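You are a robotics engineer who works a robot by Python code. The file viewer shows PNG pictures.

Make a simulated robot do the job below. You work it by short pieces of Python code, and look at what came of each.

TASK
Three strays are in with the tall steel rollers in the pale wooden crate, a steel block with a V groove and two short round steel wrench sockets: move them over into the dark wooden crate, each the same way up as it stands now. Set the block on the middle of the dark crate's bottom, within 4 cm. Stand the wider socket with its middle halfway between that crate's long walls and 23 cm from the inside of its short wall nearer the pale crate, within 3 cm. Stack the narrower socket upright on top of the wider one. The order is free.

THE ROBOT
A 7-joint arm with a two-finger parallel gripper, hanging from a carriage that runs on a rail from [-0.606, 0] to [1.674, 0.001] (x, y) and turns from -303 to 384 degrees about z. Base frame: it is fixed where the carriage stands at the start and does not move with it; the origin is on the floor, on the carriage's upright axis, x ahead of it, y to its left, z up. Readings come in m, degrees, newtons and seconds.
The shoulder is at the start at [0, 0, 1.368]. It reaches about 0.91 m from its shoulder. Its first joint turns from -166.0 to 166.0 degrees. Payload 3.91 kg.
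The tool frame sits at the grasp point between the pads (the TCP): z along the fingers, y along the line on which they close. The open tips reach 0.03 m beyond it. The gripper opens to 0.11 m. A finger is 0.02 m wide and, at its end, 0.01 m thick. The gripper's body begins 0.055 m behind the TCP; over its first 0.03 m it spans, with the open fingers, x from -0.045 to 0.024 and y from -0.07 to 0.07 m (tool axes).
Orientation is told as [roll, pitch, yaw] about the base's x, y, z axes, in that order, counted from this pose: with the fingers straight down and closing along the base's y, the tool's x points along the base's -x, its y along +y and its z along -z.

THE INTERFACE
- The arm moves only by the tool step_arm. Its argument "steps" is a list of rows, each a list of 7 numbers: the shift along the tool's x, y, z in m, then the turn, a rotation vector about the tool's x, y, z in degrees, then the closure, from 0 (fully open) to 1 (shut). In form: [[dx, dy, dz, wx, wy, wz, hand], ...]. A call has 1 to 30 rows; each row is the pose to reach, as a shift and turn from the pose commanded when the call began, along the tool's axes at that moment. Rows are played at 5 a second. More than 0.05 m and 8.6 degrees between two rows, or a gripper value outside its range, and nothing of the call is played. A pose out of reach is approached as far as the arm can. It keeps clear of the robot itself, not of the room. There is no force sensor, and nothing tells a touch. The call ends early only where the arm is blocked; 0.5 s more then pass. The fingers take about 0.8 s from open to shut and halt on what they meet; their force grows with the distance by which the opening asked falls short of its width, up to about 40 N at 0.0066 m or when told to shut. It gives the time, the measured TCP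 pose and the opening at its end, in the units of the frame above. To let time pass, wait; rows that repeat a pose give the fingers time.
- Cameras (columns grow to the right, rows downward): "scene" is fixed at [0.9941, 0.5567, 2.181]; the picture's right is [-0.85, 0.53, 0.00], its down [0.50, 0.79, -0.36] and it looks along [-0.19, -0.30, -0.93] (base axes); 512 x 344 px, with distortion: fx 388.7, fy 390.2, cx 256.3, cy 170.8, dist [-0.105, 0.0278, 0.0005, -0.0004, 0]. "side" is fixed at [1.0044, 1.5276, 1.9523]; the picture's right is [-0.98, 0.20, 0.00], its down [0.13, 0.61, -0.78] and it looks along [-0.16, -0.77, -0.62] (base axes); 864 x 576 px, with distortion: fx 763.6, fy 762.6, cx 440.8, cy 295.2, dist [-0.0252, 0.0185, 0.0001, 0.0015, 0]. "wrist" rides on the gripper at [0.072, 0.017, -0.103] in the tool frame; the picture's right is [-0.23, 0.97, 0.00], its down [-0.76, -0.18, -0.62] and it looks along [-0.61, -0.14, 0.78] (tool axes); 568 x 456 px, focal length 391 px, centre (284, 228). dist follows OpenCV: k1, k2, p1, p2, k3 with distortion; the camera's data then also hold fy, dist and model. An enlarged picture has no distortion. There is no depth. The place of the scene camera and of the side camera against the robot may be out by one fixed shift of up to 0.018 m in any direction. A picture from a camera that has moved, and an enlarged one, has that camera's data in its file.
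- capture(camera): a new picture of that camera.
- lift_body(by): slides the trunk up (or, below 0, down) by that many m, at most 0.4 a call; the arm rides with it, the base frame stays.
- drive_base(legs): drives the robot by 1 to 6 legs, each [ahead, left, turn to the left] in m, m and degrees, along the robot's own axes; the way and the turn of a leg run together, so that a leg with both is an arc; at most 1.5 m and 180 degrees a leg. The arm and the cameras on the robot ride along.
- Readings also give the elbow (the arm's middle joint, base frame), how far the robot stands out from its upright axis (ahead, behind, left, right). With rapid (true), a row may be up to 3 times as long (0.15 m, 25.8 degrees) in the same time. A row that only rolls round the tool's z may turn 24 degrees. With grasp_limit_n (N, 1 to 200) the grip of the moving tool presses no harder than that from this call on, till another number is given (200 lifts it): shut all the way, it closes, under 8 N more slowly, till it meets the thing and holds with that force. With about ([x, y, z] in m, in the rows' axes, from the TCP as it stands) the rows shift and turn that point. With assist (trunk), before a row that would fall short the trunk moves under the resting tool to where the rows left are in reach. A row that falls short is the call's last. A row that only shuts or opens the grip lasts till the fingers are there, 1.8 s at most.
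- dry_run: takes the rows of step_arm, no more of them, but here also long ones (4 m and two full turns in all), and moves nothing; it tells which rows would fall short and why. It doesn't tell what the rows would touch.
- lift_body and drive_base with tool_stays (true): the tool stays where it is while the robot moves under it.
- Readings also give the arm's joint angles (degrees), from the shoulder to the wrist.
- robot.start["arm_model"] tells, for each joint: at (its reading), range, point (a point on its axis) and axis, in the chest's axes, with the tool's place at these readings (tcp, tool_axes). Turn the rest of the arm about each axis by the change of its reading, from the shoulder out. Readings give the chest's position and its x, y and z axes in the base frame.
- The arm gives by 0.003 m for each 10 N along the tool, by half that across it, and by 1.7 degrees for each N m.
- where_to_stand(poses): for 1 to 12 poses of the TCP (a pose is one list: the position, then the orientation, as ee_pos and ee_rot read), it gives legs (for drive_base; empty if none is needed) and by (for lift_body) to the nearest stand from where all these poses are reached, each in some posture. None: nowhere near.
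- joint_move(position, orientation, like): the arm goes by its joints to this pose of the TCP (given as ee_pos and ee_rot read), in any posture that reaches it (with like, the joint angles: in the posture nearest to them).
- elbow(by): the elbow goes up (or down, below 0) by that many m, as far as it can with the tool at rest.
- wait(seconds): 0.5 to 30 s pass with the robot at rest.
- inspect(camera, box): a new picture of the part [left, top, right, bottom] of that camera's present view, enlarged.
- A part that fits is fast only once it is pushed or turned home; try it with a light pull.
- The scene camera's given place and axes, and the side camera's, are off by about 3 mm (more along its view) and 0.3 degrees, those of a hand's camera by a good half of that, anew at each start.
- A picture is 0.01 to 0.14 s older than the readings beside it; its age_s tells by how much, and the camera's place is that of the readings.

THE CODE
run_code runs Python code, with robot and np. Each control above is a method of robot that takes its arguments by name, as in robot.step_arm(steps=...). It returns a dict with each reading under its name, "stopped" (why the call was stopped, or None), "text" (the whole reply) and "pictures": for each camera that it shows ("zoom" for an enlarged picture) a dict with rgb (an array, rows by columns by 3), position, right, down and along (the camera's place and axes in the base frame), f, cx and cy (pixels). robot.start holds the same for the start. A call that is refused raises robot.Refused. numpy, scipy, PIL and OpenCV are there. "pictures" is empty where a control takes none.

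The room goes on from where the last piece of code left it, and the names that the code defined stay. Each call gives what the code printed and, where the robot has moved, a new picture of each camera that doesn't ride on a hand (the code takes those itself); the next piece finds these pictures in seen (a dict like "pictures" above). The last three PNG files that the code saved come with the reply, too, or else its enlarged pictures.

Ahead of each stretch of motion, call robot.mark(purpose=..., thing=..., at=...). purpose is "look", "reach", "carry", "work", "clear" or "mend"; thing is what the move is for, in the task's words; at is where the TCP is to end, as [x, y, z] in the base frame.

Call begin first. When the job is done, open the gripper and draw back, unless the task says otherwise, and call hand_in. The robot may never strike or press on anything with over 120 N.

Request:
begin()

```text
The code runs in /workdir/runs/start0.
time_s: 0.0
ee_pos: [0.4335, -0.1478, 0.9397]
ee_rot: [0.1, 0.0, 0.0]
finger_gap: 0.1099
joint angles: [16.6, 15.3, 2.6, 99.4, -0.8, -114.7, -19.5]
elbow: [0.1233, -0.0367, 1.0354]
trunk travel left (down, up): [-0.29, 0.29]
robot x, y, heading: [0.0026, 0.0006, 0.0]
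stands out: [0.485, 0.094, 0.115, 0.218]
chest position: [-0.0002, 0.0001, 1.3672]
chest axes: [[1.0, 0.0, 0.0], [0.0, 1.0, 0.0], [0.0, 0.0, 1.0]]
at 0 s; pictures: scene, side
```

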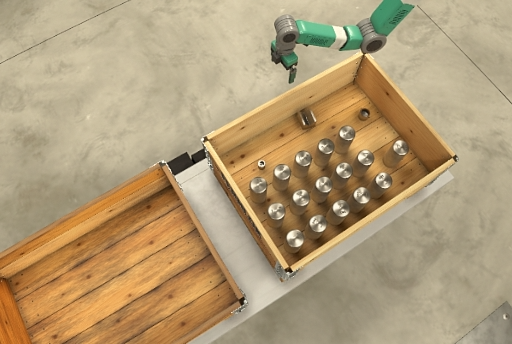

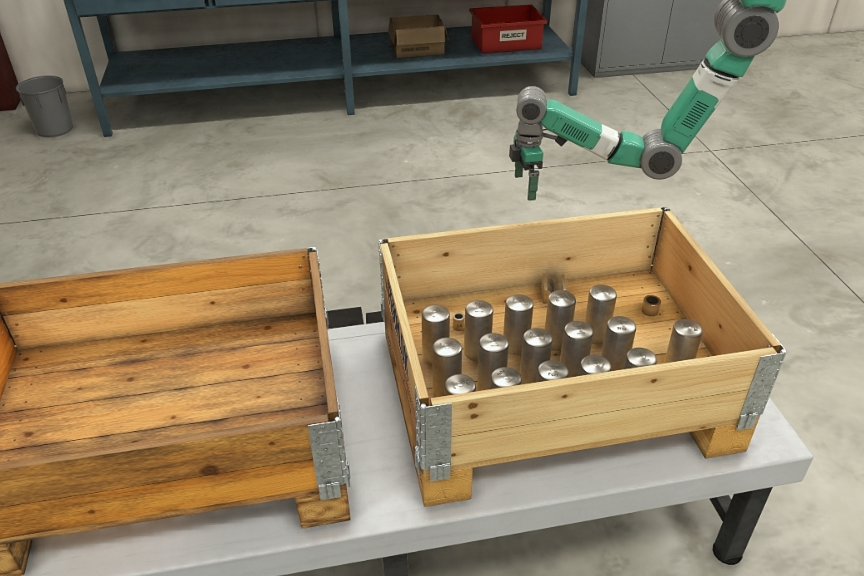

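```python
import pprint
print(robot.start.keys())
for k,v in robot.start.items():
    if k not in('pictures','text'): print(k, v)
for c,p in robot.start['pictures'].items():
    print(c,{k:v for k,v in p.items() if k!='rgb'})
from PIL import Image
r=robot.inspect(camera='scene',box=[190,30,470,290])
print({k:v for k,v in r['pictures']['zoom'].items() if k!='rgb'}, r['pictures']['zoom']['rgb'].shape)
r2=robot.inspect(camera='side',box=[370,190,800,480])
print({k:v for k,v in r2['pictures']['zoom'].items() if k!='rgb'}, r2['pictures']['zoom']['rgb'].shape)
w=robot.capture(camera='wrist')
print({k:v for k,v in w['pictures']['wrist'].items() if k!='rgb'})
Image.fromarray(r['pictures']['zoom']['rgb']).save('a.png')
Image.fromarray(r2['pictures']['zoom']['rgb']).save('b.png')
Image.fromarray(w['pictures']['wrist']['rgb']).save('c.png')
```

```text
dict_keys(['stopped', 'text', 'time_s', 'ee_pos', 'ee_rot', 'finger_gap', 'joint angles', 'elbow', 'trunk travel left (down, up)', 'robot x, y, heading', 'stands out', 'chest position', 'chest axes', 'pictures', 'arm_model'])
stopped None
time_s 0.0
ee_pos [0.4335, -0.1478, 0.9397]
ee_rot [0.1, 0.0, 0.0]
finger_gap 0.1099
joint angles [16.6, 15.3, 2.6, 99.4, -0.8, -114.7, -19.5]
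elbow [0.1233, -0.0367, 1.0354]
trunk travel left (down, up) [-0.29, 0.29]
robot x, y, heading [0.0026, 0.0006, 0.0]
stands out [0.485, 0.094, 0.115, 0.218]
chest position [-0.0002, 0.0001, 1.3672]
chest axes [[1.0, 0.0, 0.0], [0.0, 1.0, 0.0], [0.0, 0.0, 1.0]]
arm_model {'at': [16.59, 15.28, 2.65, 99.45, -0.77, -114.71, -19.46], 'range': [[-164.0, 164.0], [-66.0, 124.0], [-147.0, 147.0], [2.0, 147.0], [-164.0, 164.0], [-115.0, 115.0], [-172.0, 172.0]], 'point': [[0.0, 0.0, 0.1028], [0.0, 0.0, 0.0], [0.0269, -0.008, -0.1029], [0.124, -0.0387, -0.3331], [0.2333, -0.0769, -0.3211], [0.4339, -0.1478, -0.2232], [0.4339, -0.1478, -0.2932]], 'axis': [[0.0, 0.0, -1.0], [-0.2856, -0.9584, 0.0], [0.2526, -0.0753, -0.9646], [-0.328, -0.9446, -0.0122], [0.8565, -0.3028, 0.418], [-0.3333, -0.9428, 0.0], [0.0, 0.0, -1.0]], 'slides': [False, False, False, False, False, False, False], 'tcp': [0.4339, -0.1478, -0.4282], 'tool_axes': [[-1.0, 0.0001, 0.0], [0.0001, 1.0, 0.0], [0.0, 0.0, -1.0]]}
scene {'position': array([0.9941, 0.5567, 2.181 ]), 'right': array([-0.8478,  0.5304,  0.    ]), 'down': array([ 0.4954,  0.7918, -0.3572]), 'along': array([-0.1895, -0.3028, -0.934 ]), 'f': 388.7, 'cx': 256.3, 'cy': 170.8, 'fy': 390.2, 'dist': array([-0.105 ,  0.0278,  0.0005, -0.0004,  0.    ]), 'model': 'radial', 'age_s': 0.12}
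wrist {'position': array([ 0.3614, -0.1314,  1.0426]), 'right': array([0.2266, 0.974 , 0.001 ]), 'down': array([ 0.7616, -0.1778,  0.6232]), 'along': array([ 0.6072, -0.1405, -0.7821]), 'f': 391.4, 'cx': 284.0, 'cy': 228.0, 'age_s': 0.133}
side {'position': array([1.0044, 1.5276, 1.9523]), 'right': array([-0.9793,  0.2026,  0.    ]), 'down': array([ 0.1262,  0.6102, -0.7821]), 'along': array([-0.1584, -0.7659, -0.6231]), 'f': 763.6, 'cx': 440.8, 'cy': 295.2, 'fy': 762.6, 'dist': array([-0.0252,  0.0185,  0.0001,  0.0015,  0.    ]), 'model': 'radial', 'age_s': 0.118}
{'position': array([0.9941, 0.5567, 2.181 ]), 'right': array([-0.8478,  0.5304,  0.    ]), 'down': array([ 0.4954,  0.7918, -0.3572]), 'along': array([-0.1895, -0.3028, -0.934 ]), 'f': 496.6, 'cx': 160.7, 'cy': 187.6, 'age_s': 0.12} (346, 512, 3)
{'position': array([1.0044, 1.5276, 1.9523]), 'right': array([-0.9793,  0.2026,  0.    ]), 'down': array([ 0.1262,  0.6102, -0.7821]), 'along': array([-0.1584, -0.7659, -0.6231]), 'f': 1508.9, 'cx': 146.1, 'cy': 208.8, 'age_s': 0.118} (576, 864, 3)
{'position': array([ 0.3614, -0.1314,  1.0426]), 'right': array([0.2266, 0.974 , 0.001 ]), 'down': array([ 0.7616, -0.1778,  0.6232]), 'along': array([ 0.6072, -0.1405, -0.7821]), 'f': 391.4, 'cx': 284.0, 'cy': 228.0, 'age_s': 0.133}
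at 0 s; pictures: a.png, b.png, c.png
```

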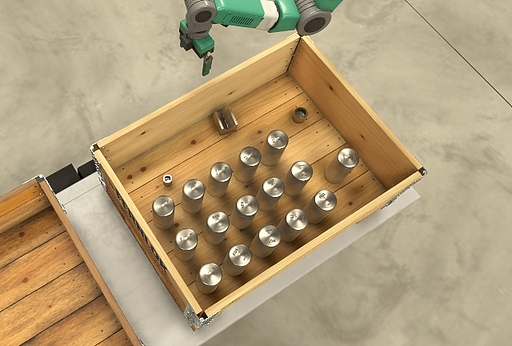

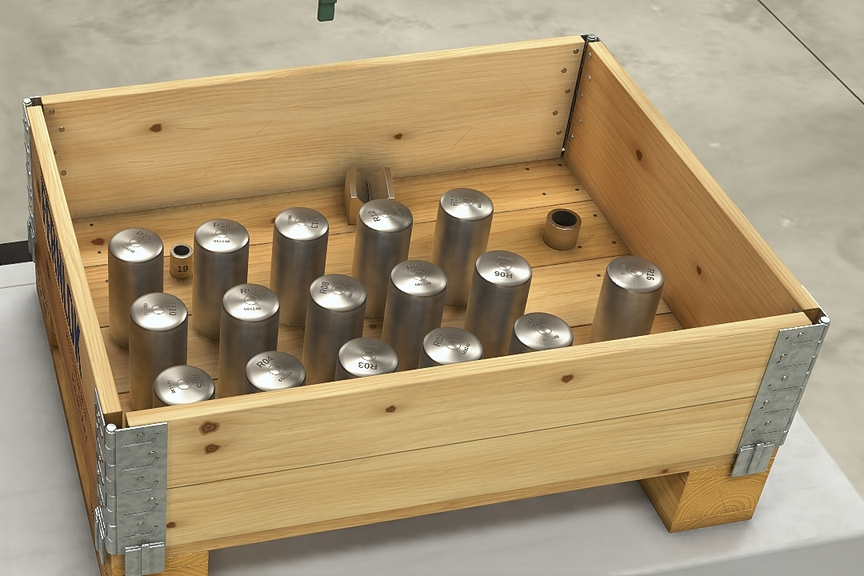

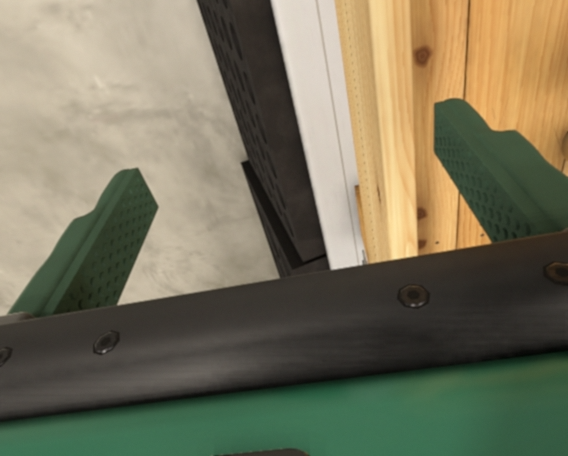

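```python
import cv2
from PIL import Image, ImageDraw
def zoom(cam,box):
    return robot.inspect(camera=cam,box=box)['pictures']['zoom']
def ray(p,u,v):
    if 'dist' in p and p['dist'] is not None:
        K=np.array([[p['f'],0,p['cx']],[0,p.get('fy',p['f']),p['cy']],[0,0,1]])
        xy=cv2.undistortPoints(np.array([[[u,v]]],float),K,np.array(p['dist']))[0,0]
    else:
        xy=[(u-p['cx'])/p['f'],(v-p['cy'])/p['f']]
    d=np.array(p['along'])+xy[0]*np.array(p['right'])+xy[1]*np.array(p['down'])
    return np.array(p['position']),d/np.linalg.norm(d)
def proj(p,X):
    X=np.atleast_2d(X)-np.array(p['position'])
    c=np.stack([X@np.array(p['right']),X@np.array(p['down']),X@np.array(p['along'])],1)
    if 'dist' in p and p['dist'] is not None:
        K=np.array([[p['f'],0,p['cx']],[0,p.get('fy',p['f']),p['cy']],[0,0,1]])
        return cv2.projectPoints(c,np.zeros(3),np.zeros(3),K,np.array(p['dist']))[0][:,0]
    return np.stack([p['f']*c[:,0]/c[:,2]+p['cx'],p['f']*c[:,1]/c[:,2]+p['cy']],1)
def atz(p,u,v,z):
    o,d=ray(p,u,v); return o+d*(z-o[2])/d[2]
def tri(*obs):
    A=np.zeros((3,3));b=np.zeros(3);R=[]
    for p,u,v in obs:
        o,d=ray(p,u,v);M=np.eye(3)-np.outer(d,d);A+=M;b+=M@o;R.append((o,d,M))
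    X=np.linalg.solve(A,b)
    return X.round(4),[round(float(np.linalg.norm(M@(X-o))),4) for o,d,M in R]
def save(p,name,scale=1,grid=0):
    im=Image.fromarray(p['rgb'] if isinstance(p,dict) else p)
    if scale!=1: im=im.resize((int(im.width*scale),int(im.height*scale)),Image.BICUBIC)
    if grid:
        d=ImageDraw.Draw(im)
        for x in range(0,int(im.width/scale),grid):
            d.line([(x*scale,0),(x*scale,6)],fill=(255,0,0)); d.text((x*scale+2,6),str(x),fill=(255,0,0))
        for y in range(0,int(im.height/scale),grid):
            d.line([(0,y*scale),(6,y*scale)],fill=(255,0,0)); d.text((8,y*scale-4),str(y),fill=(255,0,0))
    im.save(name)
Z={}
Z['sb']=zoom('scene',[280,95,340,140])
Z['db']=zoom('side',[510,255,610,322])
save(Z['sb'],'a.png',2,50);save(Z['db'],'b.png',1,50)
for k in Z: print(k,Z[k]['rgb'].shape,Z[k]['f'])
```

```text
sb (346, 512, 3) 2956.0
db (576, 864, 3) 6553.0
at 0 s; pictures: a.png, b.png
```

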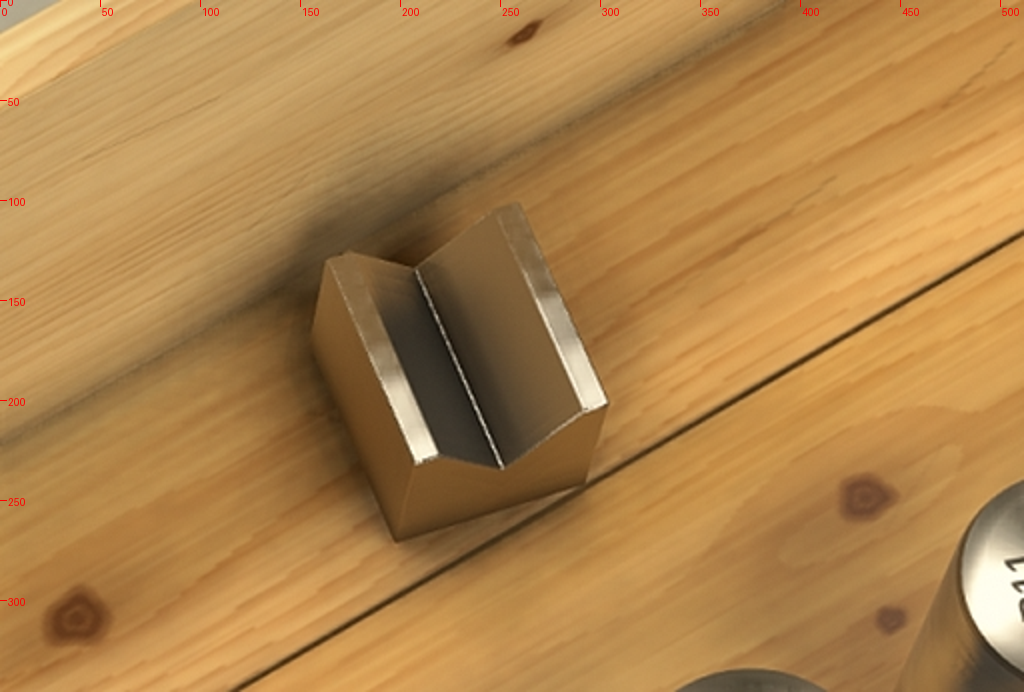

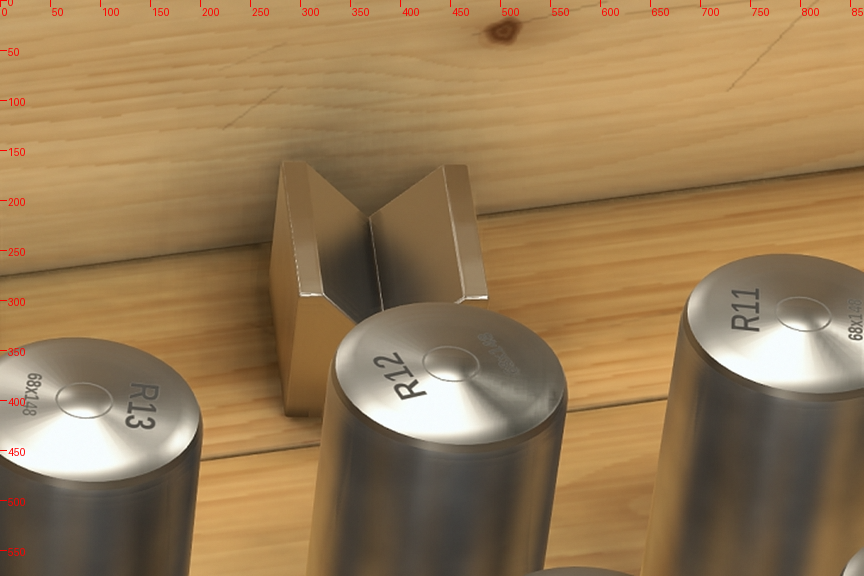

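```python
s,d=Z['sb'],Z['db']
B={}
for n,a,b in [('fl',(163,130),(283,160)),('fr',(260,101),(467,165)),('nl',(207,231),(299,295)),('nr',(303.5,202),(488,299)),('nlb',(198,270.5),(285,416)),('vf',(207.5,134.5),(370,217))]:
    B[n]=tri((s,*a),(d,*b)); print(n,B[n])
Z['sw']=zoom('scene',[340,98,388,130])
Z['dw']=zoom('side',[615,280,687,328])
Z['sn']=zoom('scene',[238,148,286,180])
Z['dn']=zoom('side',[423,297,495,345])
def side_by(a,b,name):
    A=Image.fromarray(a['rgb']);Bb=Image.fromarray(b['rgb'])
    save(a,'/tmp/1.png',864/512,50);save(b,'/tmp/2.png',1,50)
    A=Image.open('/tmp/1.png');Bb=Image.open('/tmp/2.png')
    im=Image.new('RGB',(A.width+Bb.width,max(A.height,Bb.height)));im.paste(A,(0,0));im.paste(Bb,(A.width,0));im.save(name)
save(Z['sw'],'a.png',2,50);save(Z['dw'],'b.png',1,50)
```

```text
fl (array([ 0.3884, -0.0652,  0.6863]), [0.0004, 0.0004])
fr (array([ 0.3305, -0.0514,  0.6858]), [0.0001, 0.0001])
nl (array([0.4038, 0.0014, 0.6849]), [0.0, 0.0])
nr (array([0.3465, 0.0152, 0.6848]), [0.0001, 0.0001])
nlb (array([0.4041, 0.002 , 0.6366]), [0.0003, 0.0003])
vf (array([ 0.3592, -0.0583,  0.6639]), [0.0003, 0.0003])
at 0 s; pictures: a.png, b.png
```

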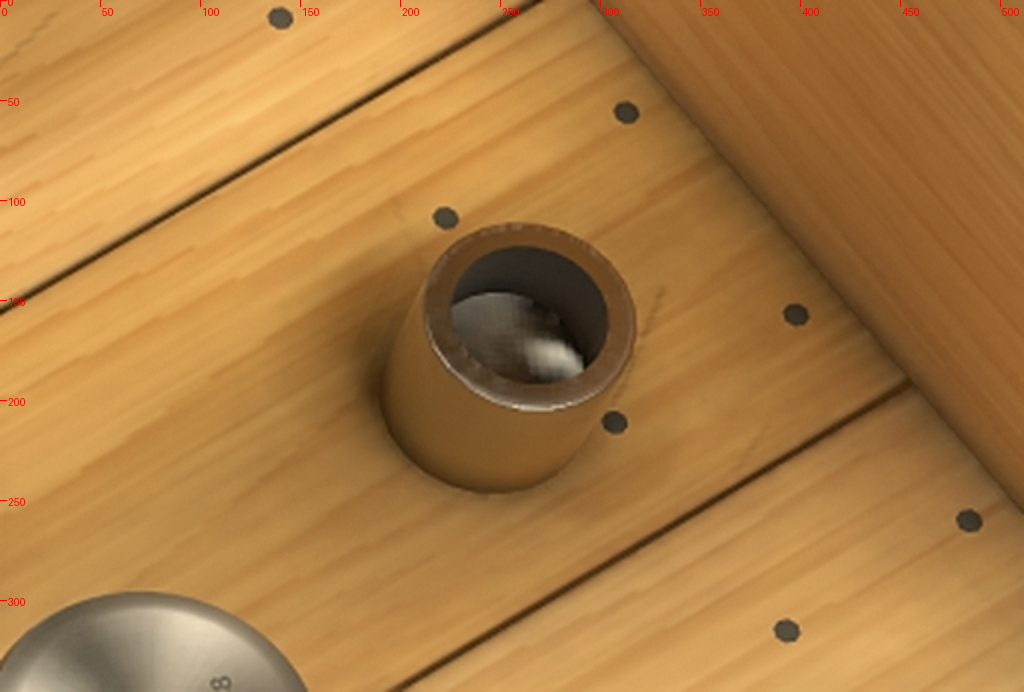

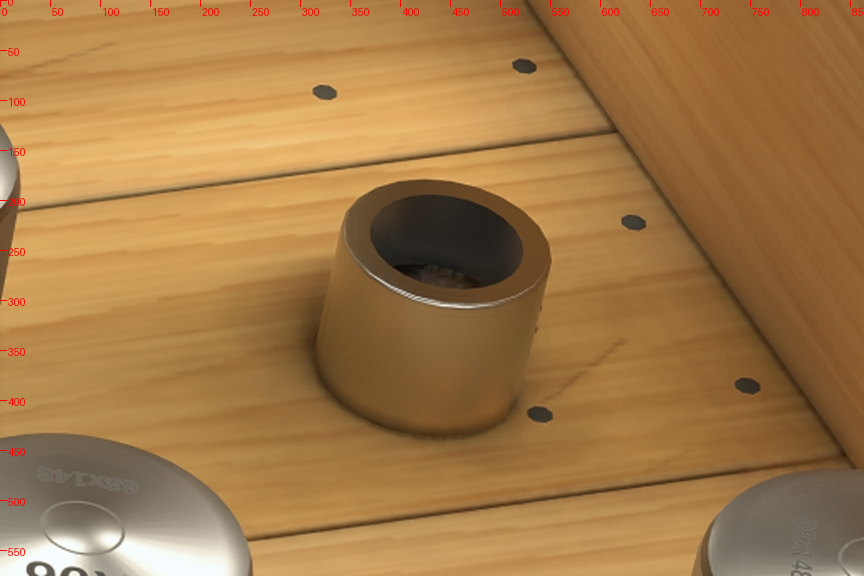

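```python
save(Z['sn'],'a.png',2,50);save(Z['dn'],'b.png',1,50)
```

```text
at 0 s; pictures: a.png, b.png
```

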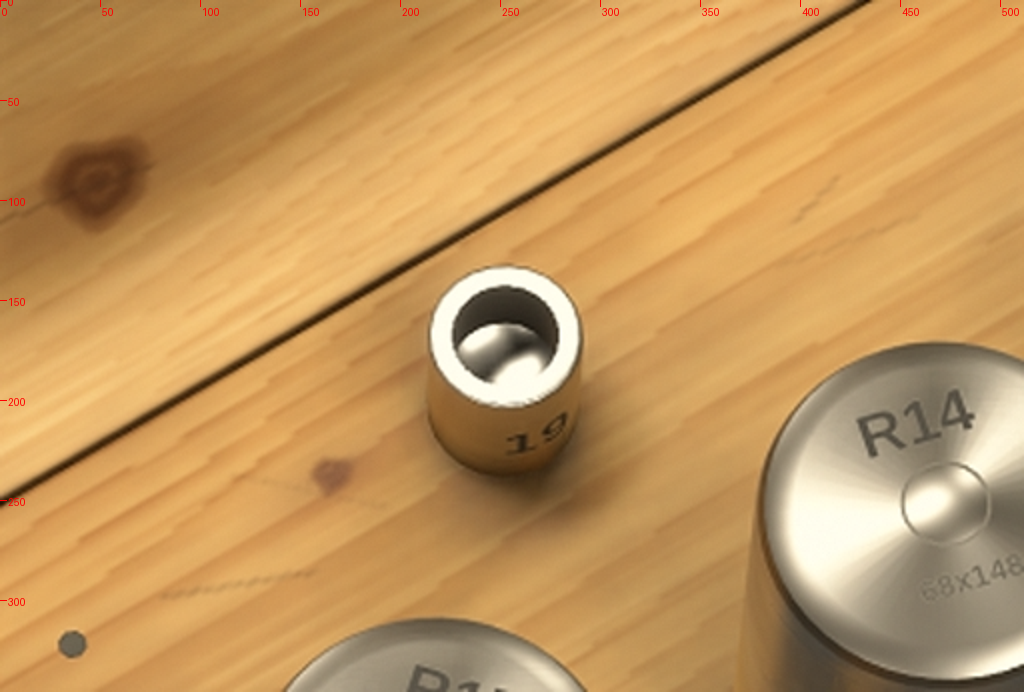

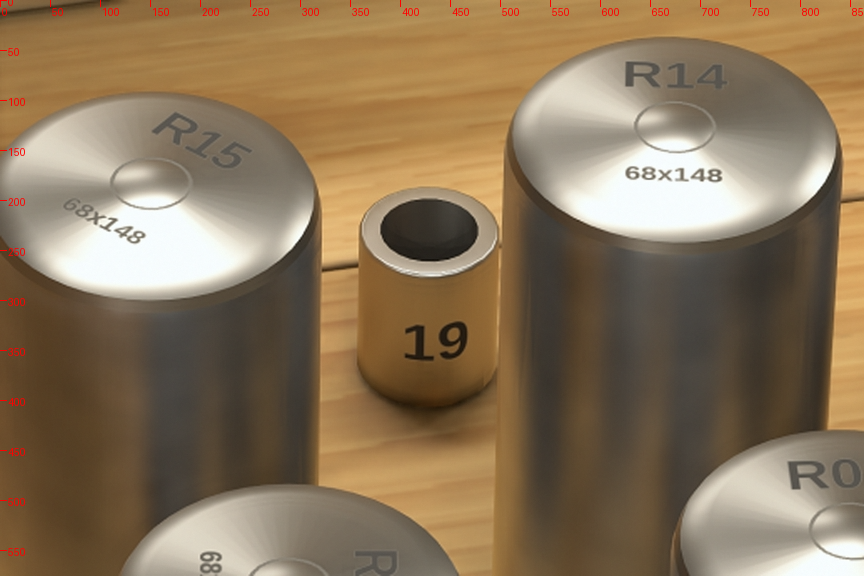

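```python
W=tri((Z['sw'],265,157.5),(Z['dw'],447,241)); print('wide top',W)
N=tri((Z['sn'],253,167.5),(Z['dn'],429,230)); print('narrow top',N)
def ringfit(p,pts,z):
    P=np.array([atz(p,u,v,z)[:2] for u,v in pts])
    A=np.c_[2*P,np.ones(len(P))];s=np.linalg.lstsq(A,(P**2).sum(1),rcond=None)[0]
    return s[:2].round(4),round(2*np.sqrt(s[2]+s[0]**2+s[1]**2),4)
print('w outer',ringfit(Z['dw'],[(343,228),(551,258),(425,180),(470,307)],W[0][2]))
print('w inner',ringfit(Z['dw'],[(370.5,232),(523,252),(432,194),(462,289)],W[0][2]))
print('n outer',ringfit(Z['dn'],[(360,231),(499,233),(428,186),(430,278)],N[0][2]))
print('n inner',ringfit(Z['dn'],[(380,230),(478,231),(428,198),(430,262)],N[0][2]))
print('w outer',ringfit(Z['sw'],[(212.5,153),(318,163),(260,111),(269,205.5)],W[0][2]))
print('w inner',ringfit(Z['sw'],[(225.5,155),(304.5,160),(262,122.5),(268,192)],W[0][2]))
print('n outer',ringfit(Z['sn'],[(214.5,168),(291.5,168),(253,132.5),(253,204)],N[0][2]))
print('n inner',ringfit(Z['sn'],[(226,167),(279.5,167),(253,142.5),(253,192)],N[0][2]))
print('nail',tri((Z['sw'],307.5,211),(Z['dw'],540,414)),tri((Z['sw'],398,157),(Z['dw'],747,385)),tri((Z['sw'],313,56),(Z['dw'],633,222)))
print('R14',tri((Z['sn'],473,251.5),(Z['dn'],675,127)))
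```

```text
wide top (array([0.1303, 0.0897, 0.6729]), [0.0002, 0.0002])
narrow top (array([0.652 , 0.053 , 0.6753]), [0.0001, 0.0001])
w outer (array([0.1309, 0.0905]), np.float64(0.0452))
w inner (array([0.1307, 0.0899]), np.float64(0.0335))
n outer (array([0.652 , 0.0536]), np.float64(0.0305))
n inner (array([0.6519, 0.053 ]), np.float64(0.0213))
w outer (array([0.1301, 0.09  ]), np.float64(0.0453))
w inner (array([0.1299, 0.0896]), np.float64(0.0336))
n outer (array([0.6522, 0.0533]), np.float64(0.0302))
n inner (array([0.6521, 0.0529]), np.float64(0.0209))
nail (array([0.1092, 0.1087, 0.6347]), [0.0004, 0.0004]) (array([0.0591, 0.1085, 0.6346]), [0.0004, 0.0004]) (array([0.059 , 0.0486, 0.6344]), [0.0004, 0.0004])
R14 (array([0.6273, 0.1597, 0.786 ]), [0.0002, 0.0002])
at 0 s; pictures: none, as the robot has not moved
```

```python
Z['sg']=zoom('scene',[250,32,330,88])
Z['dg']=zoom('side',[470,130,590,210])
save(Z['sg'],'a.png',2,50);save(Z['dg'],'b.png',1,50)
tcp=np.array(robot.start['ee_pos'])
for k in('sg','dg'):
    print(k,proj(Z[k],[tcp+[sx*.01,sy*.055,-.03] for sy in(1,-1) for sx in (1,-1)]).round(1).tolist())
```

```text
sg [[241.6, 321.4], [267.5, 307.3], [148.5, 199.9], [174.1, 186.4]]
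dg [[403.2, 512.3], [456.3, 506.4], [319.2, 361.9], [370.2, 356.5]]
at 0 s; pictures: a.png, b.png
```

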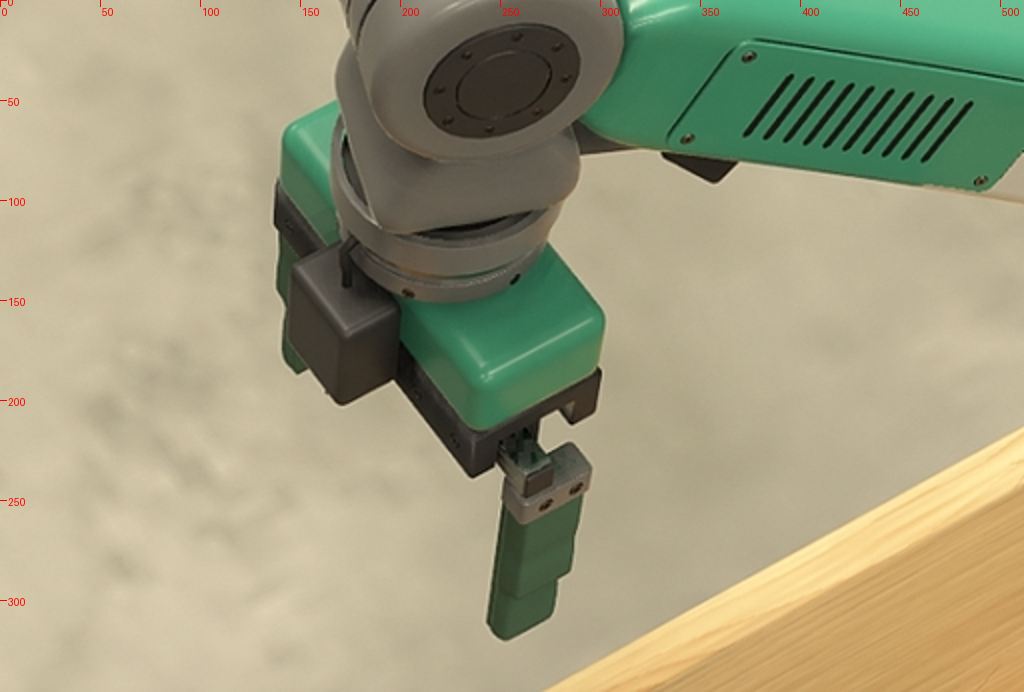

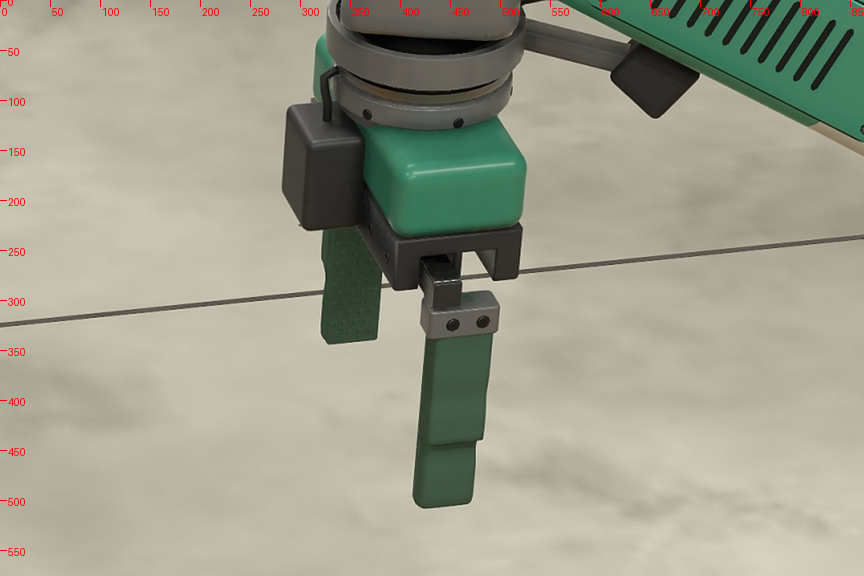

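```python
print('near tip outer',tri((Z['sg'],263,314),(Z['dg'],446,505)),tcp+[0,.064,-.03])
print('screws',tri((Z['sg'],272.5,252),(Z['dg'],452.5,324.5)),tri((Z['sg'],288,243.5),(Z['dg'],483,322)))
print('far tip corner',tri((Z['sg'],149,186.5),(Z['dg'],328,344)),tcp+[.01,-.055,-.03])
print('ring screws',tri((Z['sg'],204,146),(Z['dg'],367.5,115)),tri((Z['sg'],257.5,139.5),(Z['dg'],458,123)))
Z['sd']=zoom('scene',[0,140,300,344])
Z['dd']=zoom('side',[0,230,400,497])
save(Z['sd'],'a.png',2,50);save(Z['dd'],'b.png',1,50)
```

```text
near tip outer (array([ 0.4298, -0.0881,  0.9137]), [0.0006, 0.0006]) [ 0.4335 -0.0838  0.9097]
screws (array([ 0.4352, -0.082 ,  0.9918]), [0.0004, 0.0004]) (array([ 0.4237, -0.0823,  0.9914]), [0.0003, 0.0003])
far tip corner (array([ 0.4386, -0.2095,  0.913 ]), [0.0002, 0.0002]) [ 0.4435 -0.2028  0.9097]
ring screws (array([ 0.4546, -0.1346,  1.0484]), [0.0004, 0.0004]) (array([ 0.4255, -0.1213,  1.049 ]), [0.0004, 0.0004])
at 0 s; pictures: a.png, b.png
```

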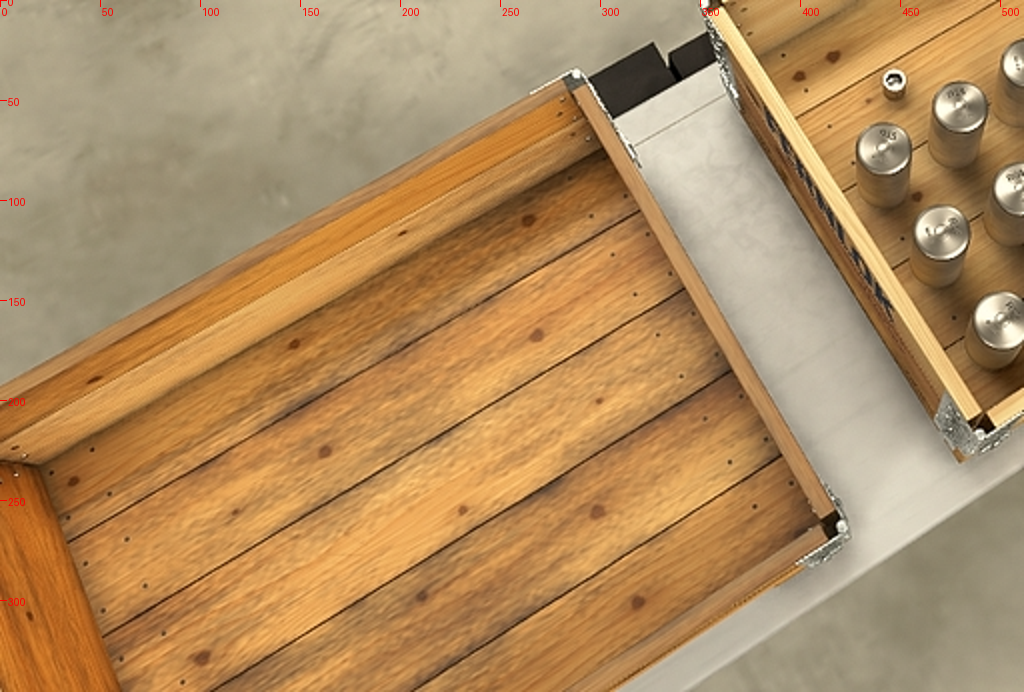

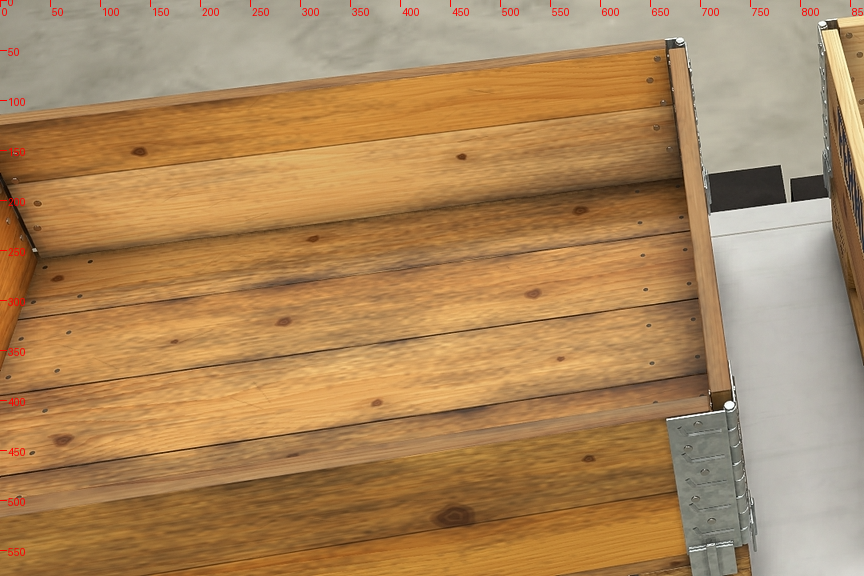

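```python
SH=np.array([.0045,.0055,-.0035])
s,d=Z['sd'],Z['dd']
for n,a,b in [('knot1',(264,110),(580,210)),('knot2',(147,171.5),(313,239)),('knot3',(268.5,167.5),(533,293)),('knot4',(162,225.5),(284,321)),('knot5',(231.5,255),(377,403)),('knot6',(101,328.5),(63,440)),('knot7',(37,240.5),(57,278)),('pin far',(288,37),(679,41)),('pin near',(420.5,263),(729,405)),('far floor corner',(19,232),(37,256))]:
    X,e=tri((s,*a),(d,*b));print(n,X+SH,e)
Z['s1']=zoom('scene',[140,125,230,185]);Z['d1']=zoom('side',[290,225,410,305])
save(Z['s1'],'a.png',2,50);save(Z['d1'],'b.png',1,50)
```

```text
knot1 [ 1.1486 -0.0386  0.6362] [0.0003, 0.0003]
knot2 [ 1.464  -0.0509  0.6351] [0.0002, 0.0002]
knot3 [1.2052 0.0999 0.6371] [0.0004, 0.0004]
knot4 [1.4823 0.0897 0.6376] [0.0003, 0.0003]
knot5 [1.3707 0.2388 0.6369] [0.0, 0.0]
knot6 [1.6892 0.2265 0.6376] [0.0004, 0.0004]
knot7 [ 1.7471 -0.0345  0.64  ] [0.0007, 0.0007]
pin far [ 1.0037 -0.091   0.8323] [0.0002, 0.0002]
pin near [1.0022 0.4991 0.8322] [0.0003, 0.0003]
far floor corner [ 1.7755 -0.0745  0.644 ] [0.0013, 0.0013]
at 0 s; pictures: a.png, b.png
```

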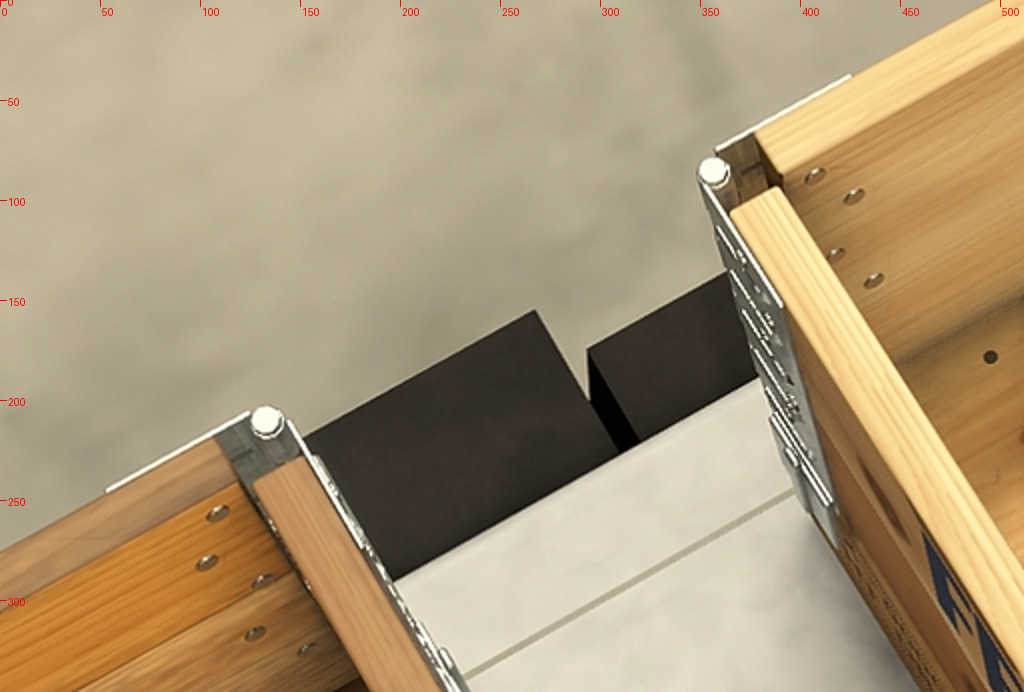

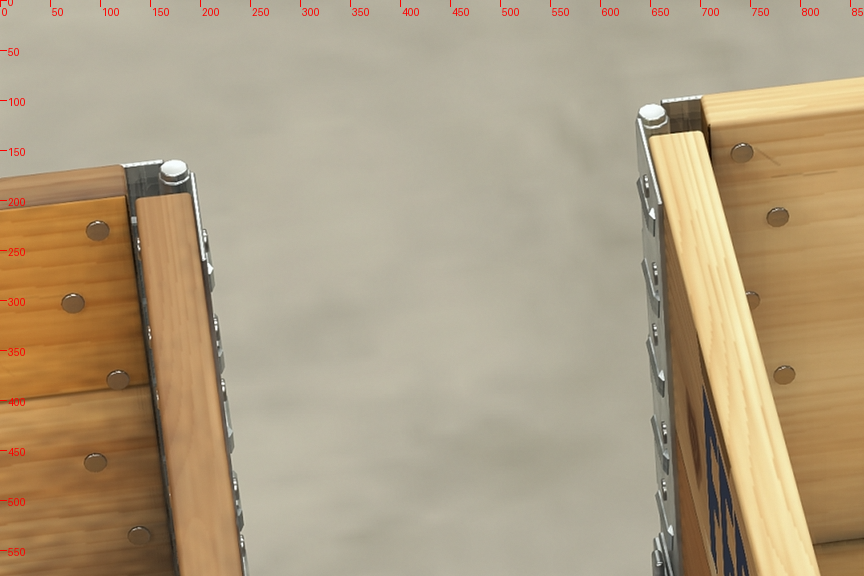

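```python
Z['s2']=zoom('scene',[215,255,305,315]);Z['d2']=zoom('side',[305,370,455,470])
save(Z['s2'],'a.png',2,50);save(Z['d2'],'b.png',1,50)
```

```text
at 0 s; pictures: a.png, b.png
```

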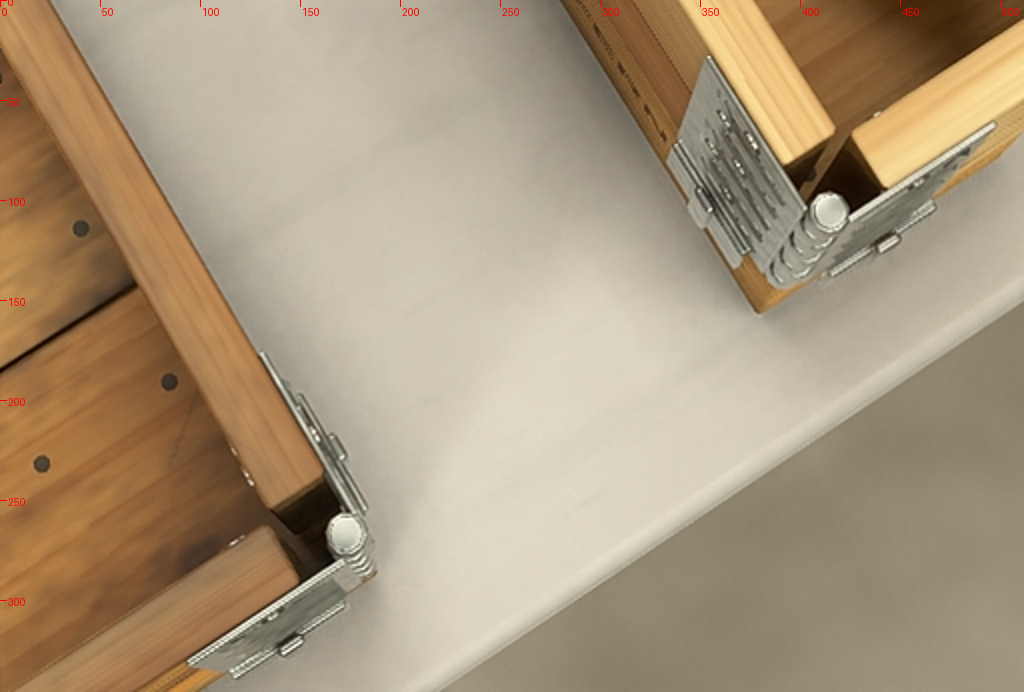

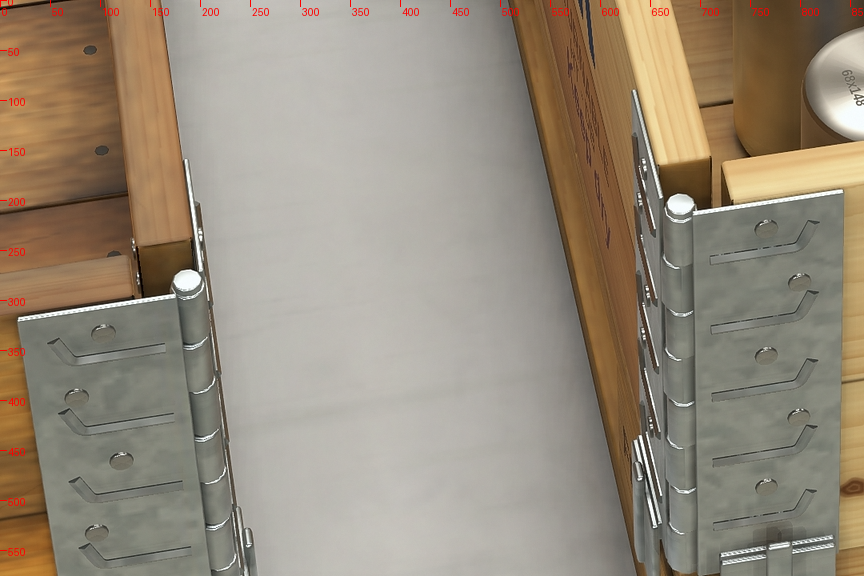

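```python
def T(n,s,a,d,b):
    X,e=tri((Z[s],*a),(Z[d],*b));print(n,(X+SH).round(4),e);return X+SH
T('dark short inner far','s1',(126.5,241),'d1',(136,198))
T('dark long inner far','s1',(119,241),'d1',(126,196))
T('pale short inner far','s1',(389,93),'d1',(702,131))
T('pale long inner far','s1',(391,87),'d1',(709,124))
T('pale pin far','s1',(357,85),'d1',(652,112))
T('dark short inner near','s2',(135.5,255),'d2',(138,246))
T('dark long inner near','s2',(134,262),'d2',(130,256))
T('pale short inner near','s2',(417.5,65),'d2',(711,156))
T('pale long inner near','s2',(425.5,65),'d2',(723,161))
T('pale pin near','s2',(414,105),'d2',(680,203))
S0=robot.start['pictures']['scene'];D0=robot.start['pictures']['side']
Z['S']=S0;Z['D']=D0
T('pale pin far right','S',(364,53),'D',(666,209))
T('pale pin near right','S',(456,158),'D',(780,348))
for uv in [(258,185),(282,172),(303,158),(326,146),(347,133),(276,211),(301,198),(323,184),(344,170),(366,157),(400,147),(294,239),(318,223),(341,208),(361,195),(383,180)]:
    print(uv,(atz(S0,*uv,0.786)+SH).round(3))
# dark far short wall
for uv in [(19,232),(52,318),(62,345)]: print((atz(Z['sd'],*uv,0.64)+SH).round(3))
print('wide',W[0]+SH,'narrow',N[0]+SH)
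bc=np.mean([B[k][0] for k in('fl','fr','nl','nr')],0)+SH;print('block',bc)
v=(B['nl'][0]+B['nr'][0]-B['fl'][0]-B['fr'][0])/2;u=(B['nl'][0]-B['nr'][0]+B['fl'][0]-B['fr'][0])/2
print(np.linalg.norm(v),np.degrees(np.arctan2(v[1],v[0])),np.linalg.norm(u),np.degrees(np.arctan2(u[1],u[0])))
```

```text
dark short inner far [ 1.0169 -0.0725  0.8353] [0.0002, 0.0002]
dark long inner far [ 1.0206 -0.0754  0.8346] [0.0007, 0.0007]
pale short inner far [ 0.8161 -0.0752  0.8338] [0.0004, 0.0004]
pale long inner far [ 0.813  -0.0781  0.8345] [0.0003, 0.0003]
pale pin far [ 0.8316 -0.0926  0.8325] [0.0003, 0.0003]
dark short inner near [1.0169 0.4824 0.8348] [0.0003, 0.0003]
dark long inner near [1.0198 0.4852 0.8334] [0.0001, 0.0001]
pale short inner near [0.8163 0.4793 0.8335] [0.0001, 0.0001]
pale long inner near [0.8123 0.4818 0.8328] [0.0001, 0.0001]
pale pin near [0.8309 0.4977 0.8319] [0.0002, 0.0002]
pale pin far right [ 0.0466 -0.0859  0.8314] [0.0023, 0.0023]
pale pin near right [0.0446 0.4903 0.8335] [0.0, 0.0]
(258, 185) [0.741 0.162 0.783]
(282, 172) [0.635 0.166 0.783]
(303, 158) [0.533 0.161 0.783]
(326, 146) [0.426 0.167 0.783]
(347, 133) [0.32  0.166 0.783]
(276, 211) [0.738 0.283 0.783]
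(301, 198) [0.631 0.291 0.783]
(323, 184) [0.529 0.29  0.783]
(344, 170) [0.426 0.287 0.783]
(366, 157) [0.319 0.29  0.783]
(400, 147) [0.175 0.328 0.783]
(294, 239) [0.739 0.405 0.783]
(318, 223) [0.632 0.403 0.783]
(341, 208) [0.526 0.403 0.783]
(361, 195) [0.431 0.403 0.783]
(383, 180) [0.322 0.401 0.783]
[ 1.778 -0.077  0.637]
[1.776 0.146 0.637]
[1.776 0.212 0.637]
wide [0.1348 0.0952 0.6694] narrow [0.6565 0.0585 0.6718]
block [ 0.3718  -0.0195   0.68195]
0.06843602852299363 76.7355069567084 0.059230819680298204 -13.473158112731134
at 0 s; pictures: none, as the robot has not moved
```

```python
for n,a,b in [('rail corner',(236,238.5),(393,290)),('rail corner2',(298.5,205),(519,278)),('cam low',(357,91),(655,118)),('box low near',(171,202),(304,230)),('wrist hub',(251.5,42),None)]:
    if b: X,e=tri((Z['sg'],*a),(Z['dg'],*b));print(n,(X+SH-tcp).round(4),e)
from scipy.spatial.transform import Rotation as Rot, Slerp
from scipy.interpolate import CubicSpline, PchipInterpolator
R0=np.diag([-1.,1,-1])
def Rof(rpy): return Rot.from_euler('xyz',rpy,degrees=True).as_matrix()@R0
def rpy_of(R): return Rot.from_matrix(R@R0.T).as_euler('xyz',degrees=True)
AM=robot.start['arm_model']
def fk(q,chest=np.array([0,0,1.3672])):
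    Tm=np.eye(4);pts=[]
    for i in range(7):
        p=np.array(AM['point'][i]);a=np.array(AM['axis'][i],float);a/=np.linalg.norm(a)
        pts.append((Tm@np.r_[p,1])[:3]+chest)
        Ri=Rot.from_rotvec(a*np.radians(q[i]-AM['at'][i])).as_matrix()
        Ti=np.eye(4);Ti[:3,:3]=Ri;Ti[:3,3]=p-Ri@p;Tm=Tm@Ti
    return (Tm@np.r_[AM['tcp'],1])[:3]+chest,Tm[:3,:3]@np.array(AM['tool_axes']).T,np.array(pts)
print(fk(AM['at']))
Z['dwr']=zoom('side',[480,70,660,190]);save(Z['dwr'],'a.png',1,50)
Z['swr']=zoom('scene',[255,5,375,85]);save(Z['swr'],'b.png',2,50)
```

```text
rail corner [0.0233 0.0554 0.0557] [0.0, 0.0]
rail corner2 [-0.0231  0.0549  0.0549] [0.0002, 0.0002]
cam low [-0.077   0.0304  0.0992] [0.0004, 0.0004]
box low near [0.0444 0.015  0.0602] [0.0001, 0.0001]
(array([ 0.4339, -0.1478,  0.939 ]), array([[-1.e+00,  1.e-04,  0.e+00],
       [ 1.e-04,  1.e+00,  0.e+00],
       [ 0.e+00,  0.e+00, -1.e+00]]), array([[ 0.    ,  0.    ,  1.47  ],
       [ 0.    ,  0.    ,  1.3672],
       [ 0.0269, -0.008 ,  1.2643],
       [ 0.124 , -0.0387,  1.0341],
       [ 0.2333, -0.0769,  1.0461],
       [ 0.4339, -0.1478,  1.144 ],
       [ 0.4339, -0.1478,  1.074 ]]))
at 0 s; pictures: a.png, b.png
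```

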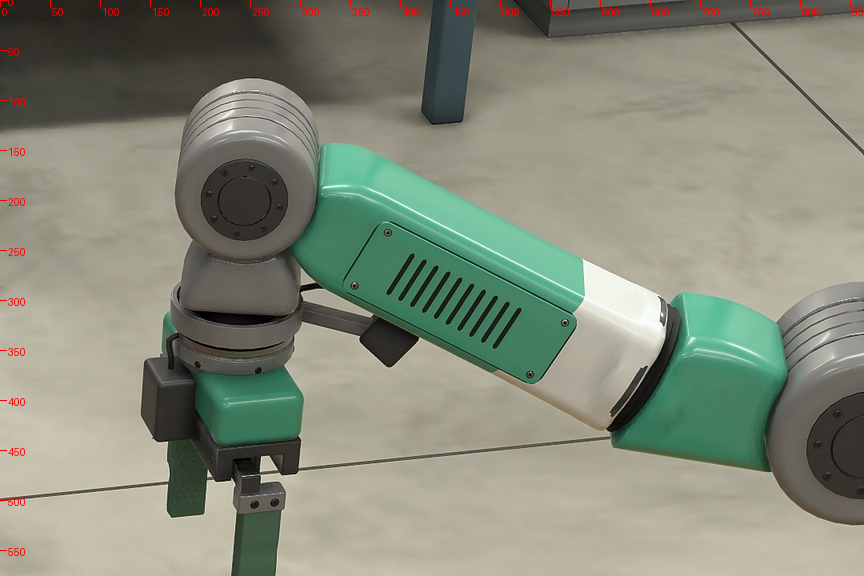

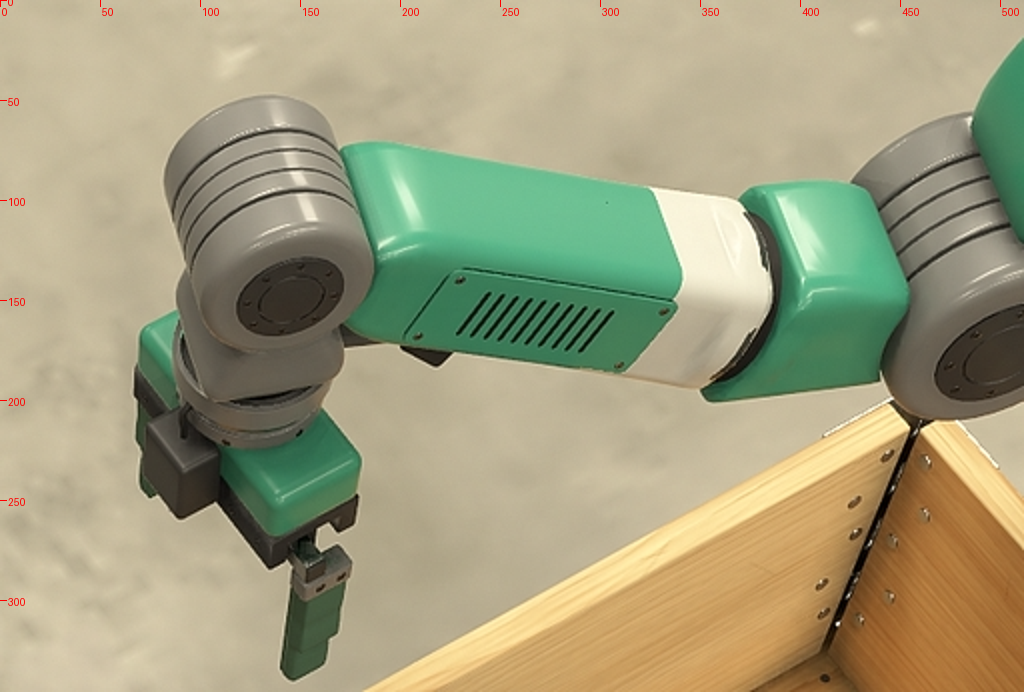

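```python
FLOOR=0.633;RIM=0.835
walls=[(0.04,0.836,-0.098,-0.077),(0.04,0.836,0.481,0.502),(0.04,0.061,-0.098,0.502),(0.816,0.837,-0.098,0.502),
       (0.997,1.797,-0.096,-0.075),(0.997,1.797,0.485,0.506),(0.997,1.018,-0.096,0.506),(1.776,1.797,-0.096,0.506)]
rollers=[(atz(S0,*uv,0.786)+SH)[:2] for uv in [(258,185),(282,172),(303,158),(326,146),(347,133),(276,211),(301,198),(323,184),(344,170),(366,157),(400,147),(294,239),(318,223),(341,208),(361,195),(383,180)]]
def boxpts(x0,x1,y0,y1,z0,z1,h=.008):
    g=[np.linspace(a,b,max(2,int((b-a)/h)+1)) for a,b in((x0,x1),(y0,y1),(z0,z1))]
    return np.stack(np.meshgrid(*g),-1).reshape(-1,3)
def gpts(gap):
    g=gap/2
    return np.vstack([boxpts(-.011,.011,g,g+.015,-.055,.03),boxpts(-.011,.011,-g-.015,-g,-.055,.03),boxpts(-.024,.024,-.056,.056,-.105,-.055),
        boxpts(-.046,-.02,-.018,.018,-.105,-.058),boxpts(.03,.095,-.005,.04,-.135,-.088),boxpts(-.036,.036,-.036,.036,-.17,-.105),boxpts(-.042,.042,-.042,.042,-.245,-.17)])
def dist_env(P):
    best=(9,None)
    for i,(a,b,c,d) in enumerate(walls):
        q=np.stack([np.maximum(a-P[:,0],P[:,0]-b),np.maximum(c-P[:,1],P[:,1]-d),P[:,2]-RIM],1)
        m=(np.linalg.norm(np.maximum(q,0),axis=1)+np.minimum(q.max(1),0)).min()
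        if m<best[0]:best=(m,'wall%d'%i)
    for i,c in enumerate(rollers):
        q=np.stack([np.linalg.norm(P[:,:2]-c,axis=1)-.034,P[:,2]-.784],1)
        m=(np.linalg.norm(np.maximum(q,0),axis=1)+np.minimum(q.max(1),0)).min()
        if m<best[0]:best=(m,'roller%d'%i)
    return best
def clear(path,extra=None):
    out=[]
    for p,R,h in path:
        G=gpts(.11*(1-h)) if extra is None else np.vstack([gpts(extra[0]),extra[1]])
        m,n=dist_env(p+G@R.T);out.append('%d:%s'%(round(m*1000),n))
    return out
def ease(n,a=.25,b=.25):
    t=(np.arange(2000)+.5)/2000
    v=np.minimum(1,np.minimum(t/a if a else 9,(1-t)/b if b else 9));s=np.r_[0,np.cumsum(v)];s/=s[-1]
    return np.interp(np.arange(1,n+1)/n,np.linspace(0,1,2001),s)
def bez(ctrl,m=400):
    from scipy.interpolate import BSpline
    C=np.array(ctrl,float);k=min(3,len(C)-1);n=len(C)
    t=np.r_[np.zeros(k),np.linspace(0,1,n-k+1),np.ones(k)]
    P=BSpline(t,C,k)(np.linspace(0,1,m));L=np.r_[0,np.cumsum(np.linalg.norm(np.diff(P,axis=0),axis=1))]
    return P,L
def sub(n,rng,a=.15,b=.15):
    i0=int(round(rng[0]*n));i1=max(i0+1,int(round(rng[1]*n)))
    return np.r_[np.zeros(i0),ease(i1-i0,a,b),np.ones(n-i1)]
def mkpath(ctrl,o0,o1,h0,h1,n,orng=(0,1),hrng=(0,1),a=.25,b=.3):
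    # o = (yaw, tilt about the closing line)
    P,L=bez(ctrl);s=ease(n,a,b)*L[-1]
    pos=np.stack([np.interp(s,L,P[:,i]) for i in range(3)],1)
    so=sub(n,orng);sh=sub(n,hrng);o0=np.array(o0,float);o1=np.array(o1,float)
    return [(pos[i],Ro(o0+(o1-o0)*so[i]),h0+(h1-h0)*sh[i]) for i in range(n)]
def Ro(o): return Rof([0,0,o[0]])@Rot.from_euler('y',o[1],degrees=True).as_matrix()
CMD=[np.array(robot.start['ee_pos']),Rof([0,0,0])]
def rows_of(path):
    p0,Rr=CMD
    return [[*map(float,Rr.T@(p-p0)),*map(float,Rot.from_matrix(Rr.T@R).as_rotvec(degrees=True)),float(np.clip(h,0,1))] for p,R,h in path]
def stepsz(path):
    ps=[CMD[0]]+[p for p,_,_ in path];Rs=[CMD[1]]+[R for _,R,_ in path]
    return round(max(np.linalg.norm(b-a) for a,b in zip(ps,ps[1:])),4),round(max(np.degrees(Rot.from_matrix(a.T@b).magnitude()) for a,b in zip(Rs,Rs[1:])),2)
def show(r):
    print({k:r[k] for k in('stopped','time_s','ee_pos','ee_rot','finger_gap','joint angles','elbow','robot x, y, heading','chest position') if k in r})
def go(path,**kw):
    global last
    r=robot.step_arm(steps=rows_of(path),**kw);last=r
    CMD[0]=np.array(path[-1][0]);CMD[1]=path[-1][1]
    show(r);print('cmd',CMD[0].round(4),rpy_of(CMD[1]).round(1),'err mm',((np.array(r['ee_pos'])-CMD[0])*1000).round(1));
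    if r['stopped']:print(r['text'])
    return r
H=lambda gap:1-gap/.11
OB=(-103.4,-8)
RB=Ro(OB);print('tool axes',RB.T.round(3))
GB=np.array([bc[0],bc[1],0.671])+np.array([.23,.973,0])*.003
PB=GB-RB[:,2]*.085
p1=mkpath([CMD[0],[.42,-.08,.935],[.385,.015,.915],PB-RB[:,2]*.07,PB],(0,0),OB,0,H(.085),19,orng=(0,.8),hrng=(.2,.8))
print(stepsz(p1),clear(p1),clear([(GB,RB,H(.085))]))
print(robot.dry_run(steps=rows_of(p1+[(GB,RB,H(.085))]))['text'])
```

```text
tool axes [[ 0.229  0.963 -0.139]
 [ 0.973 -0.232  0.   ]
 [-0.032 -0.135 -0.99 ]]
(np.float64(0.0217), np.float64(8.13)) ['75:wall0', '74:wall0', '73:wall0', '73:wall0', '73:wall0', '65:wall0', '58:wall0', '51:wall0', '44:wall0', '46:wall0', '54:wall0', '64:wall0', '59:wall0', '49:wall0', '38:wall0', '34:wall0', '32:wall0', '32:wall0', '31:wall0'] ['20:wall0']
every row is in reach
at 0 s; pictures: scene, side
```

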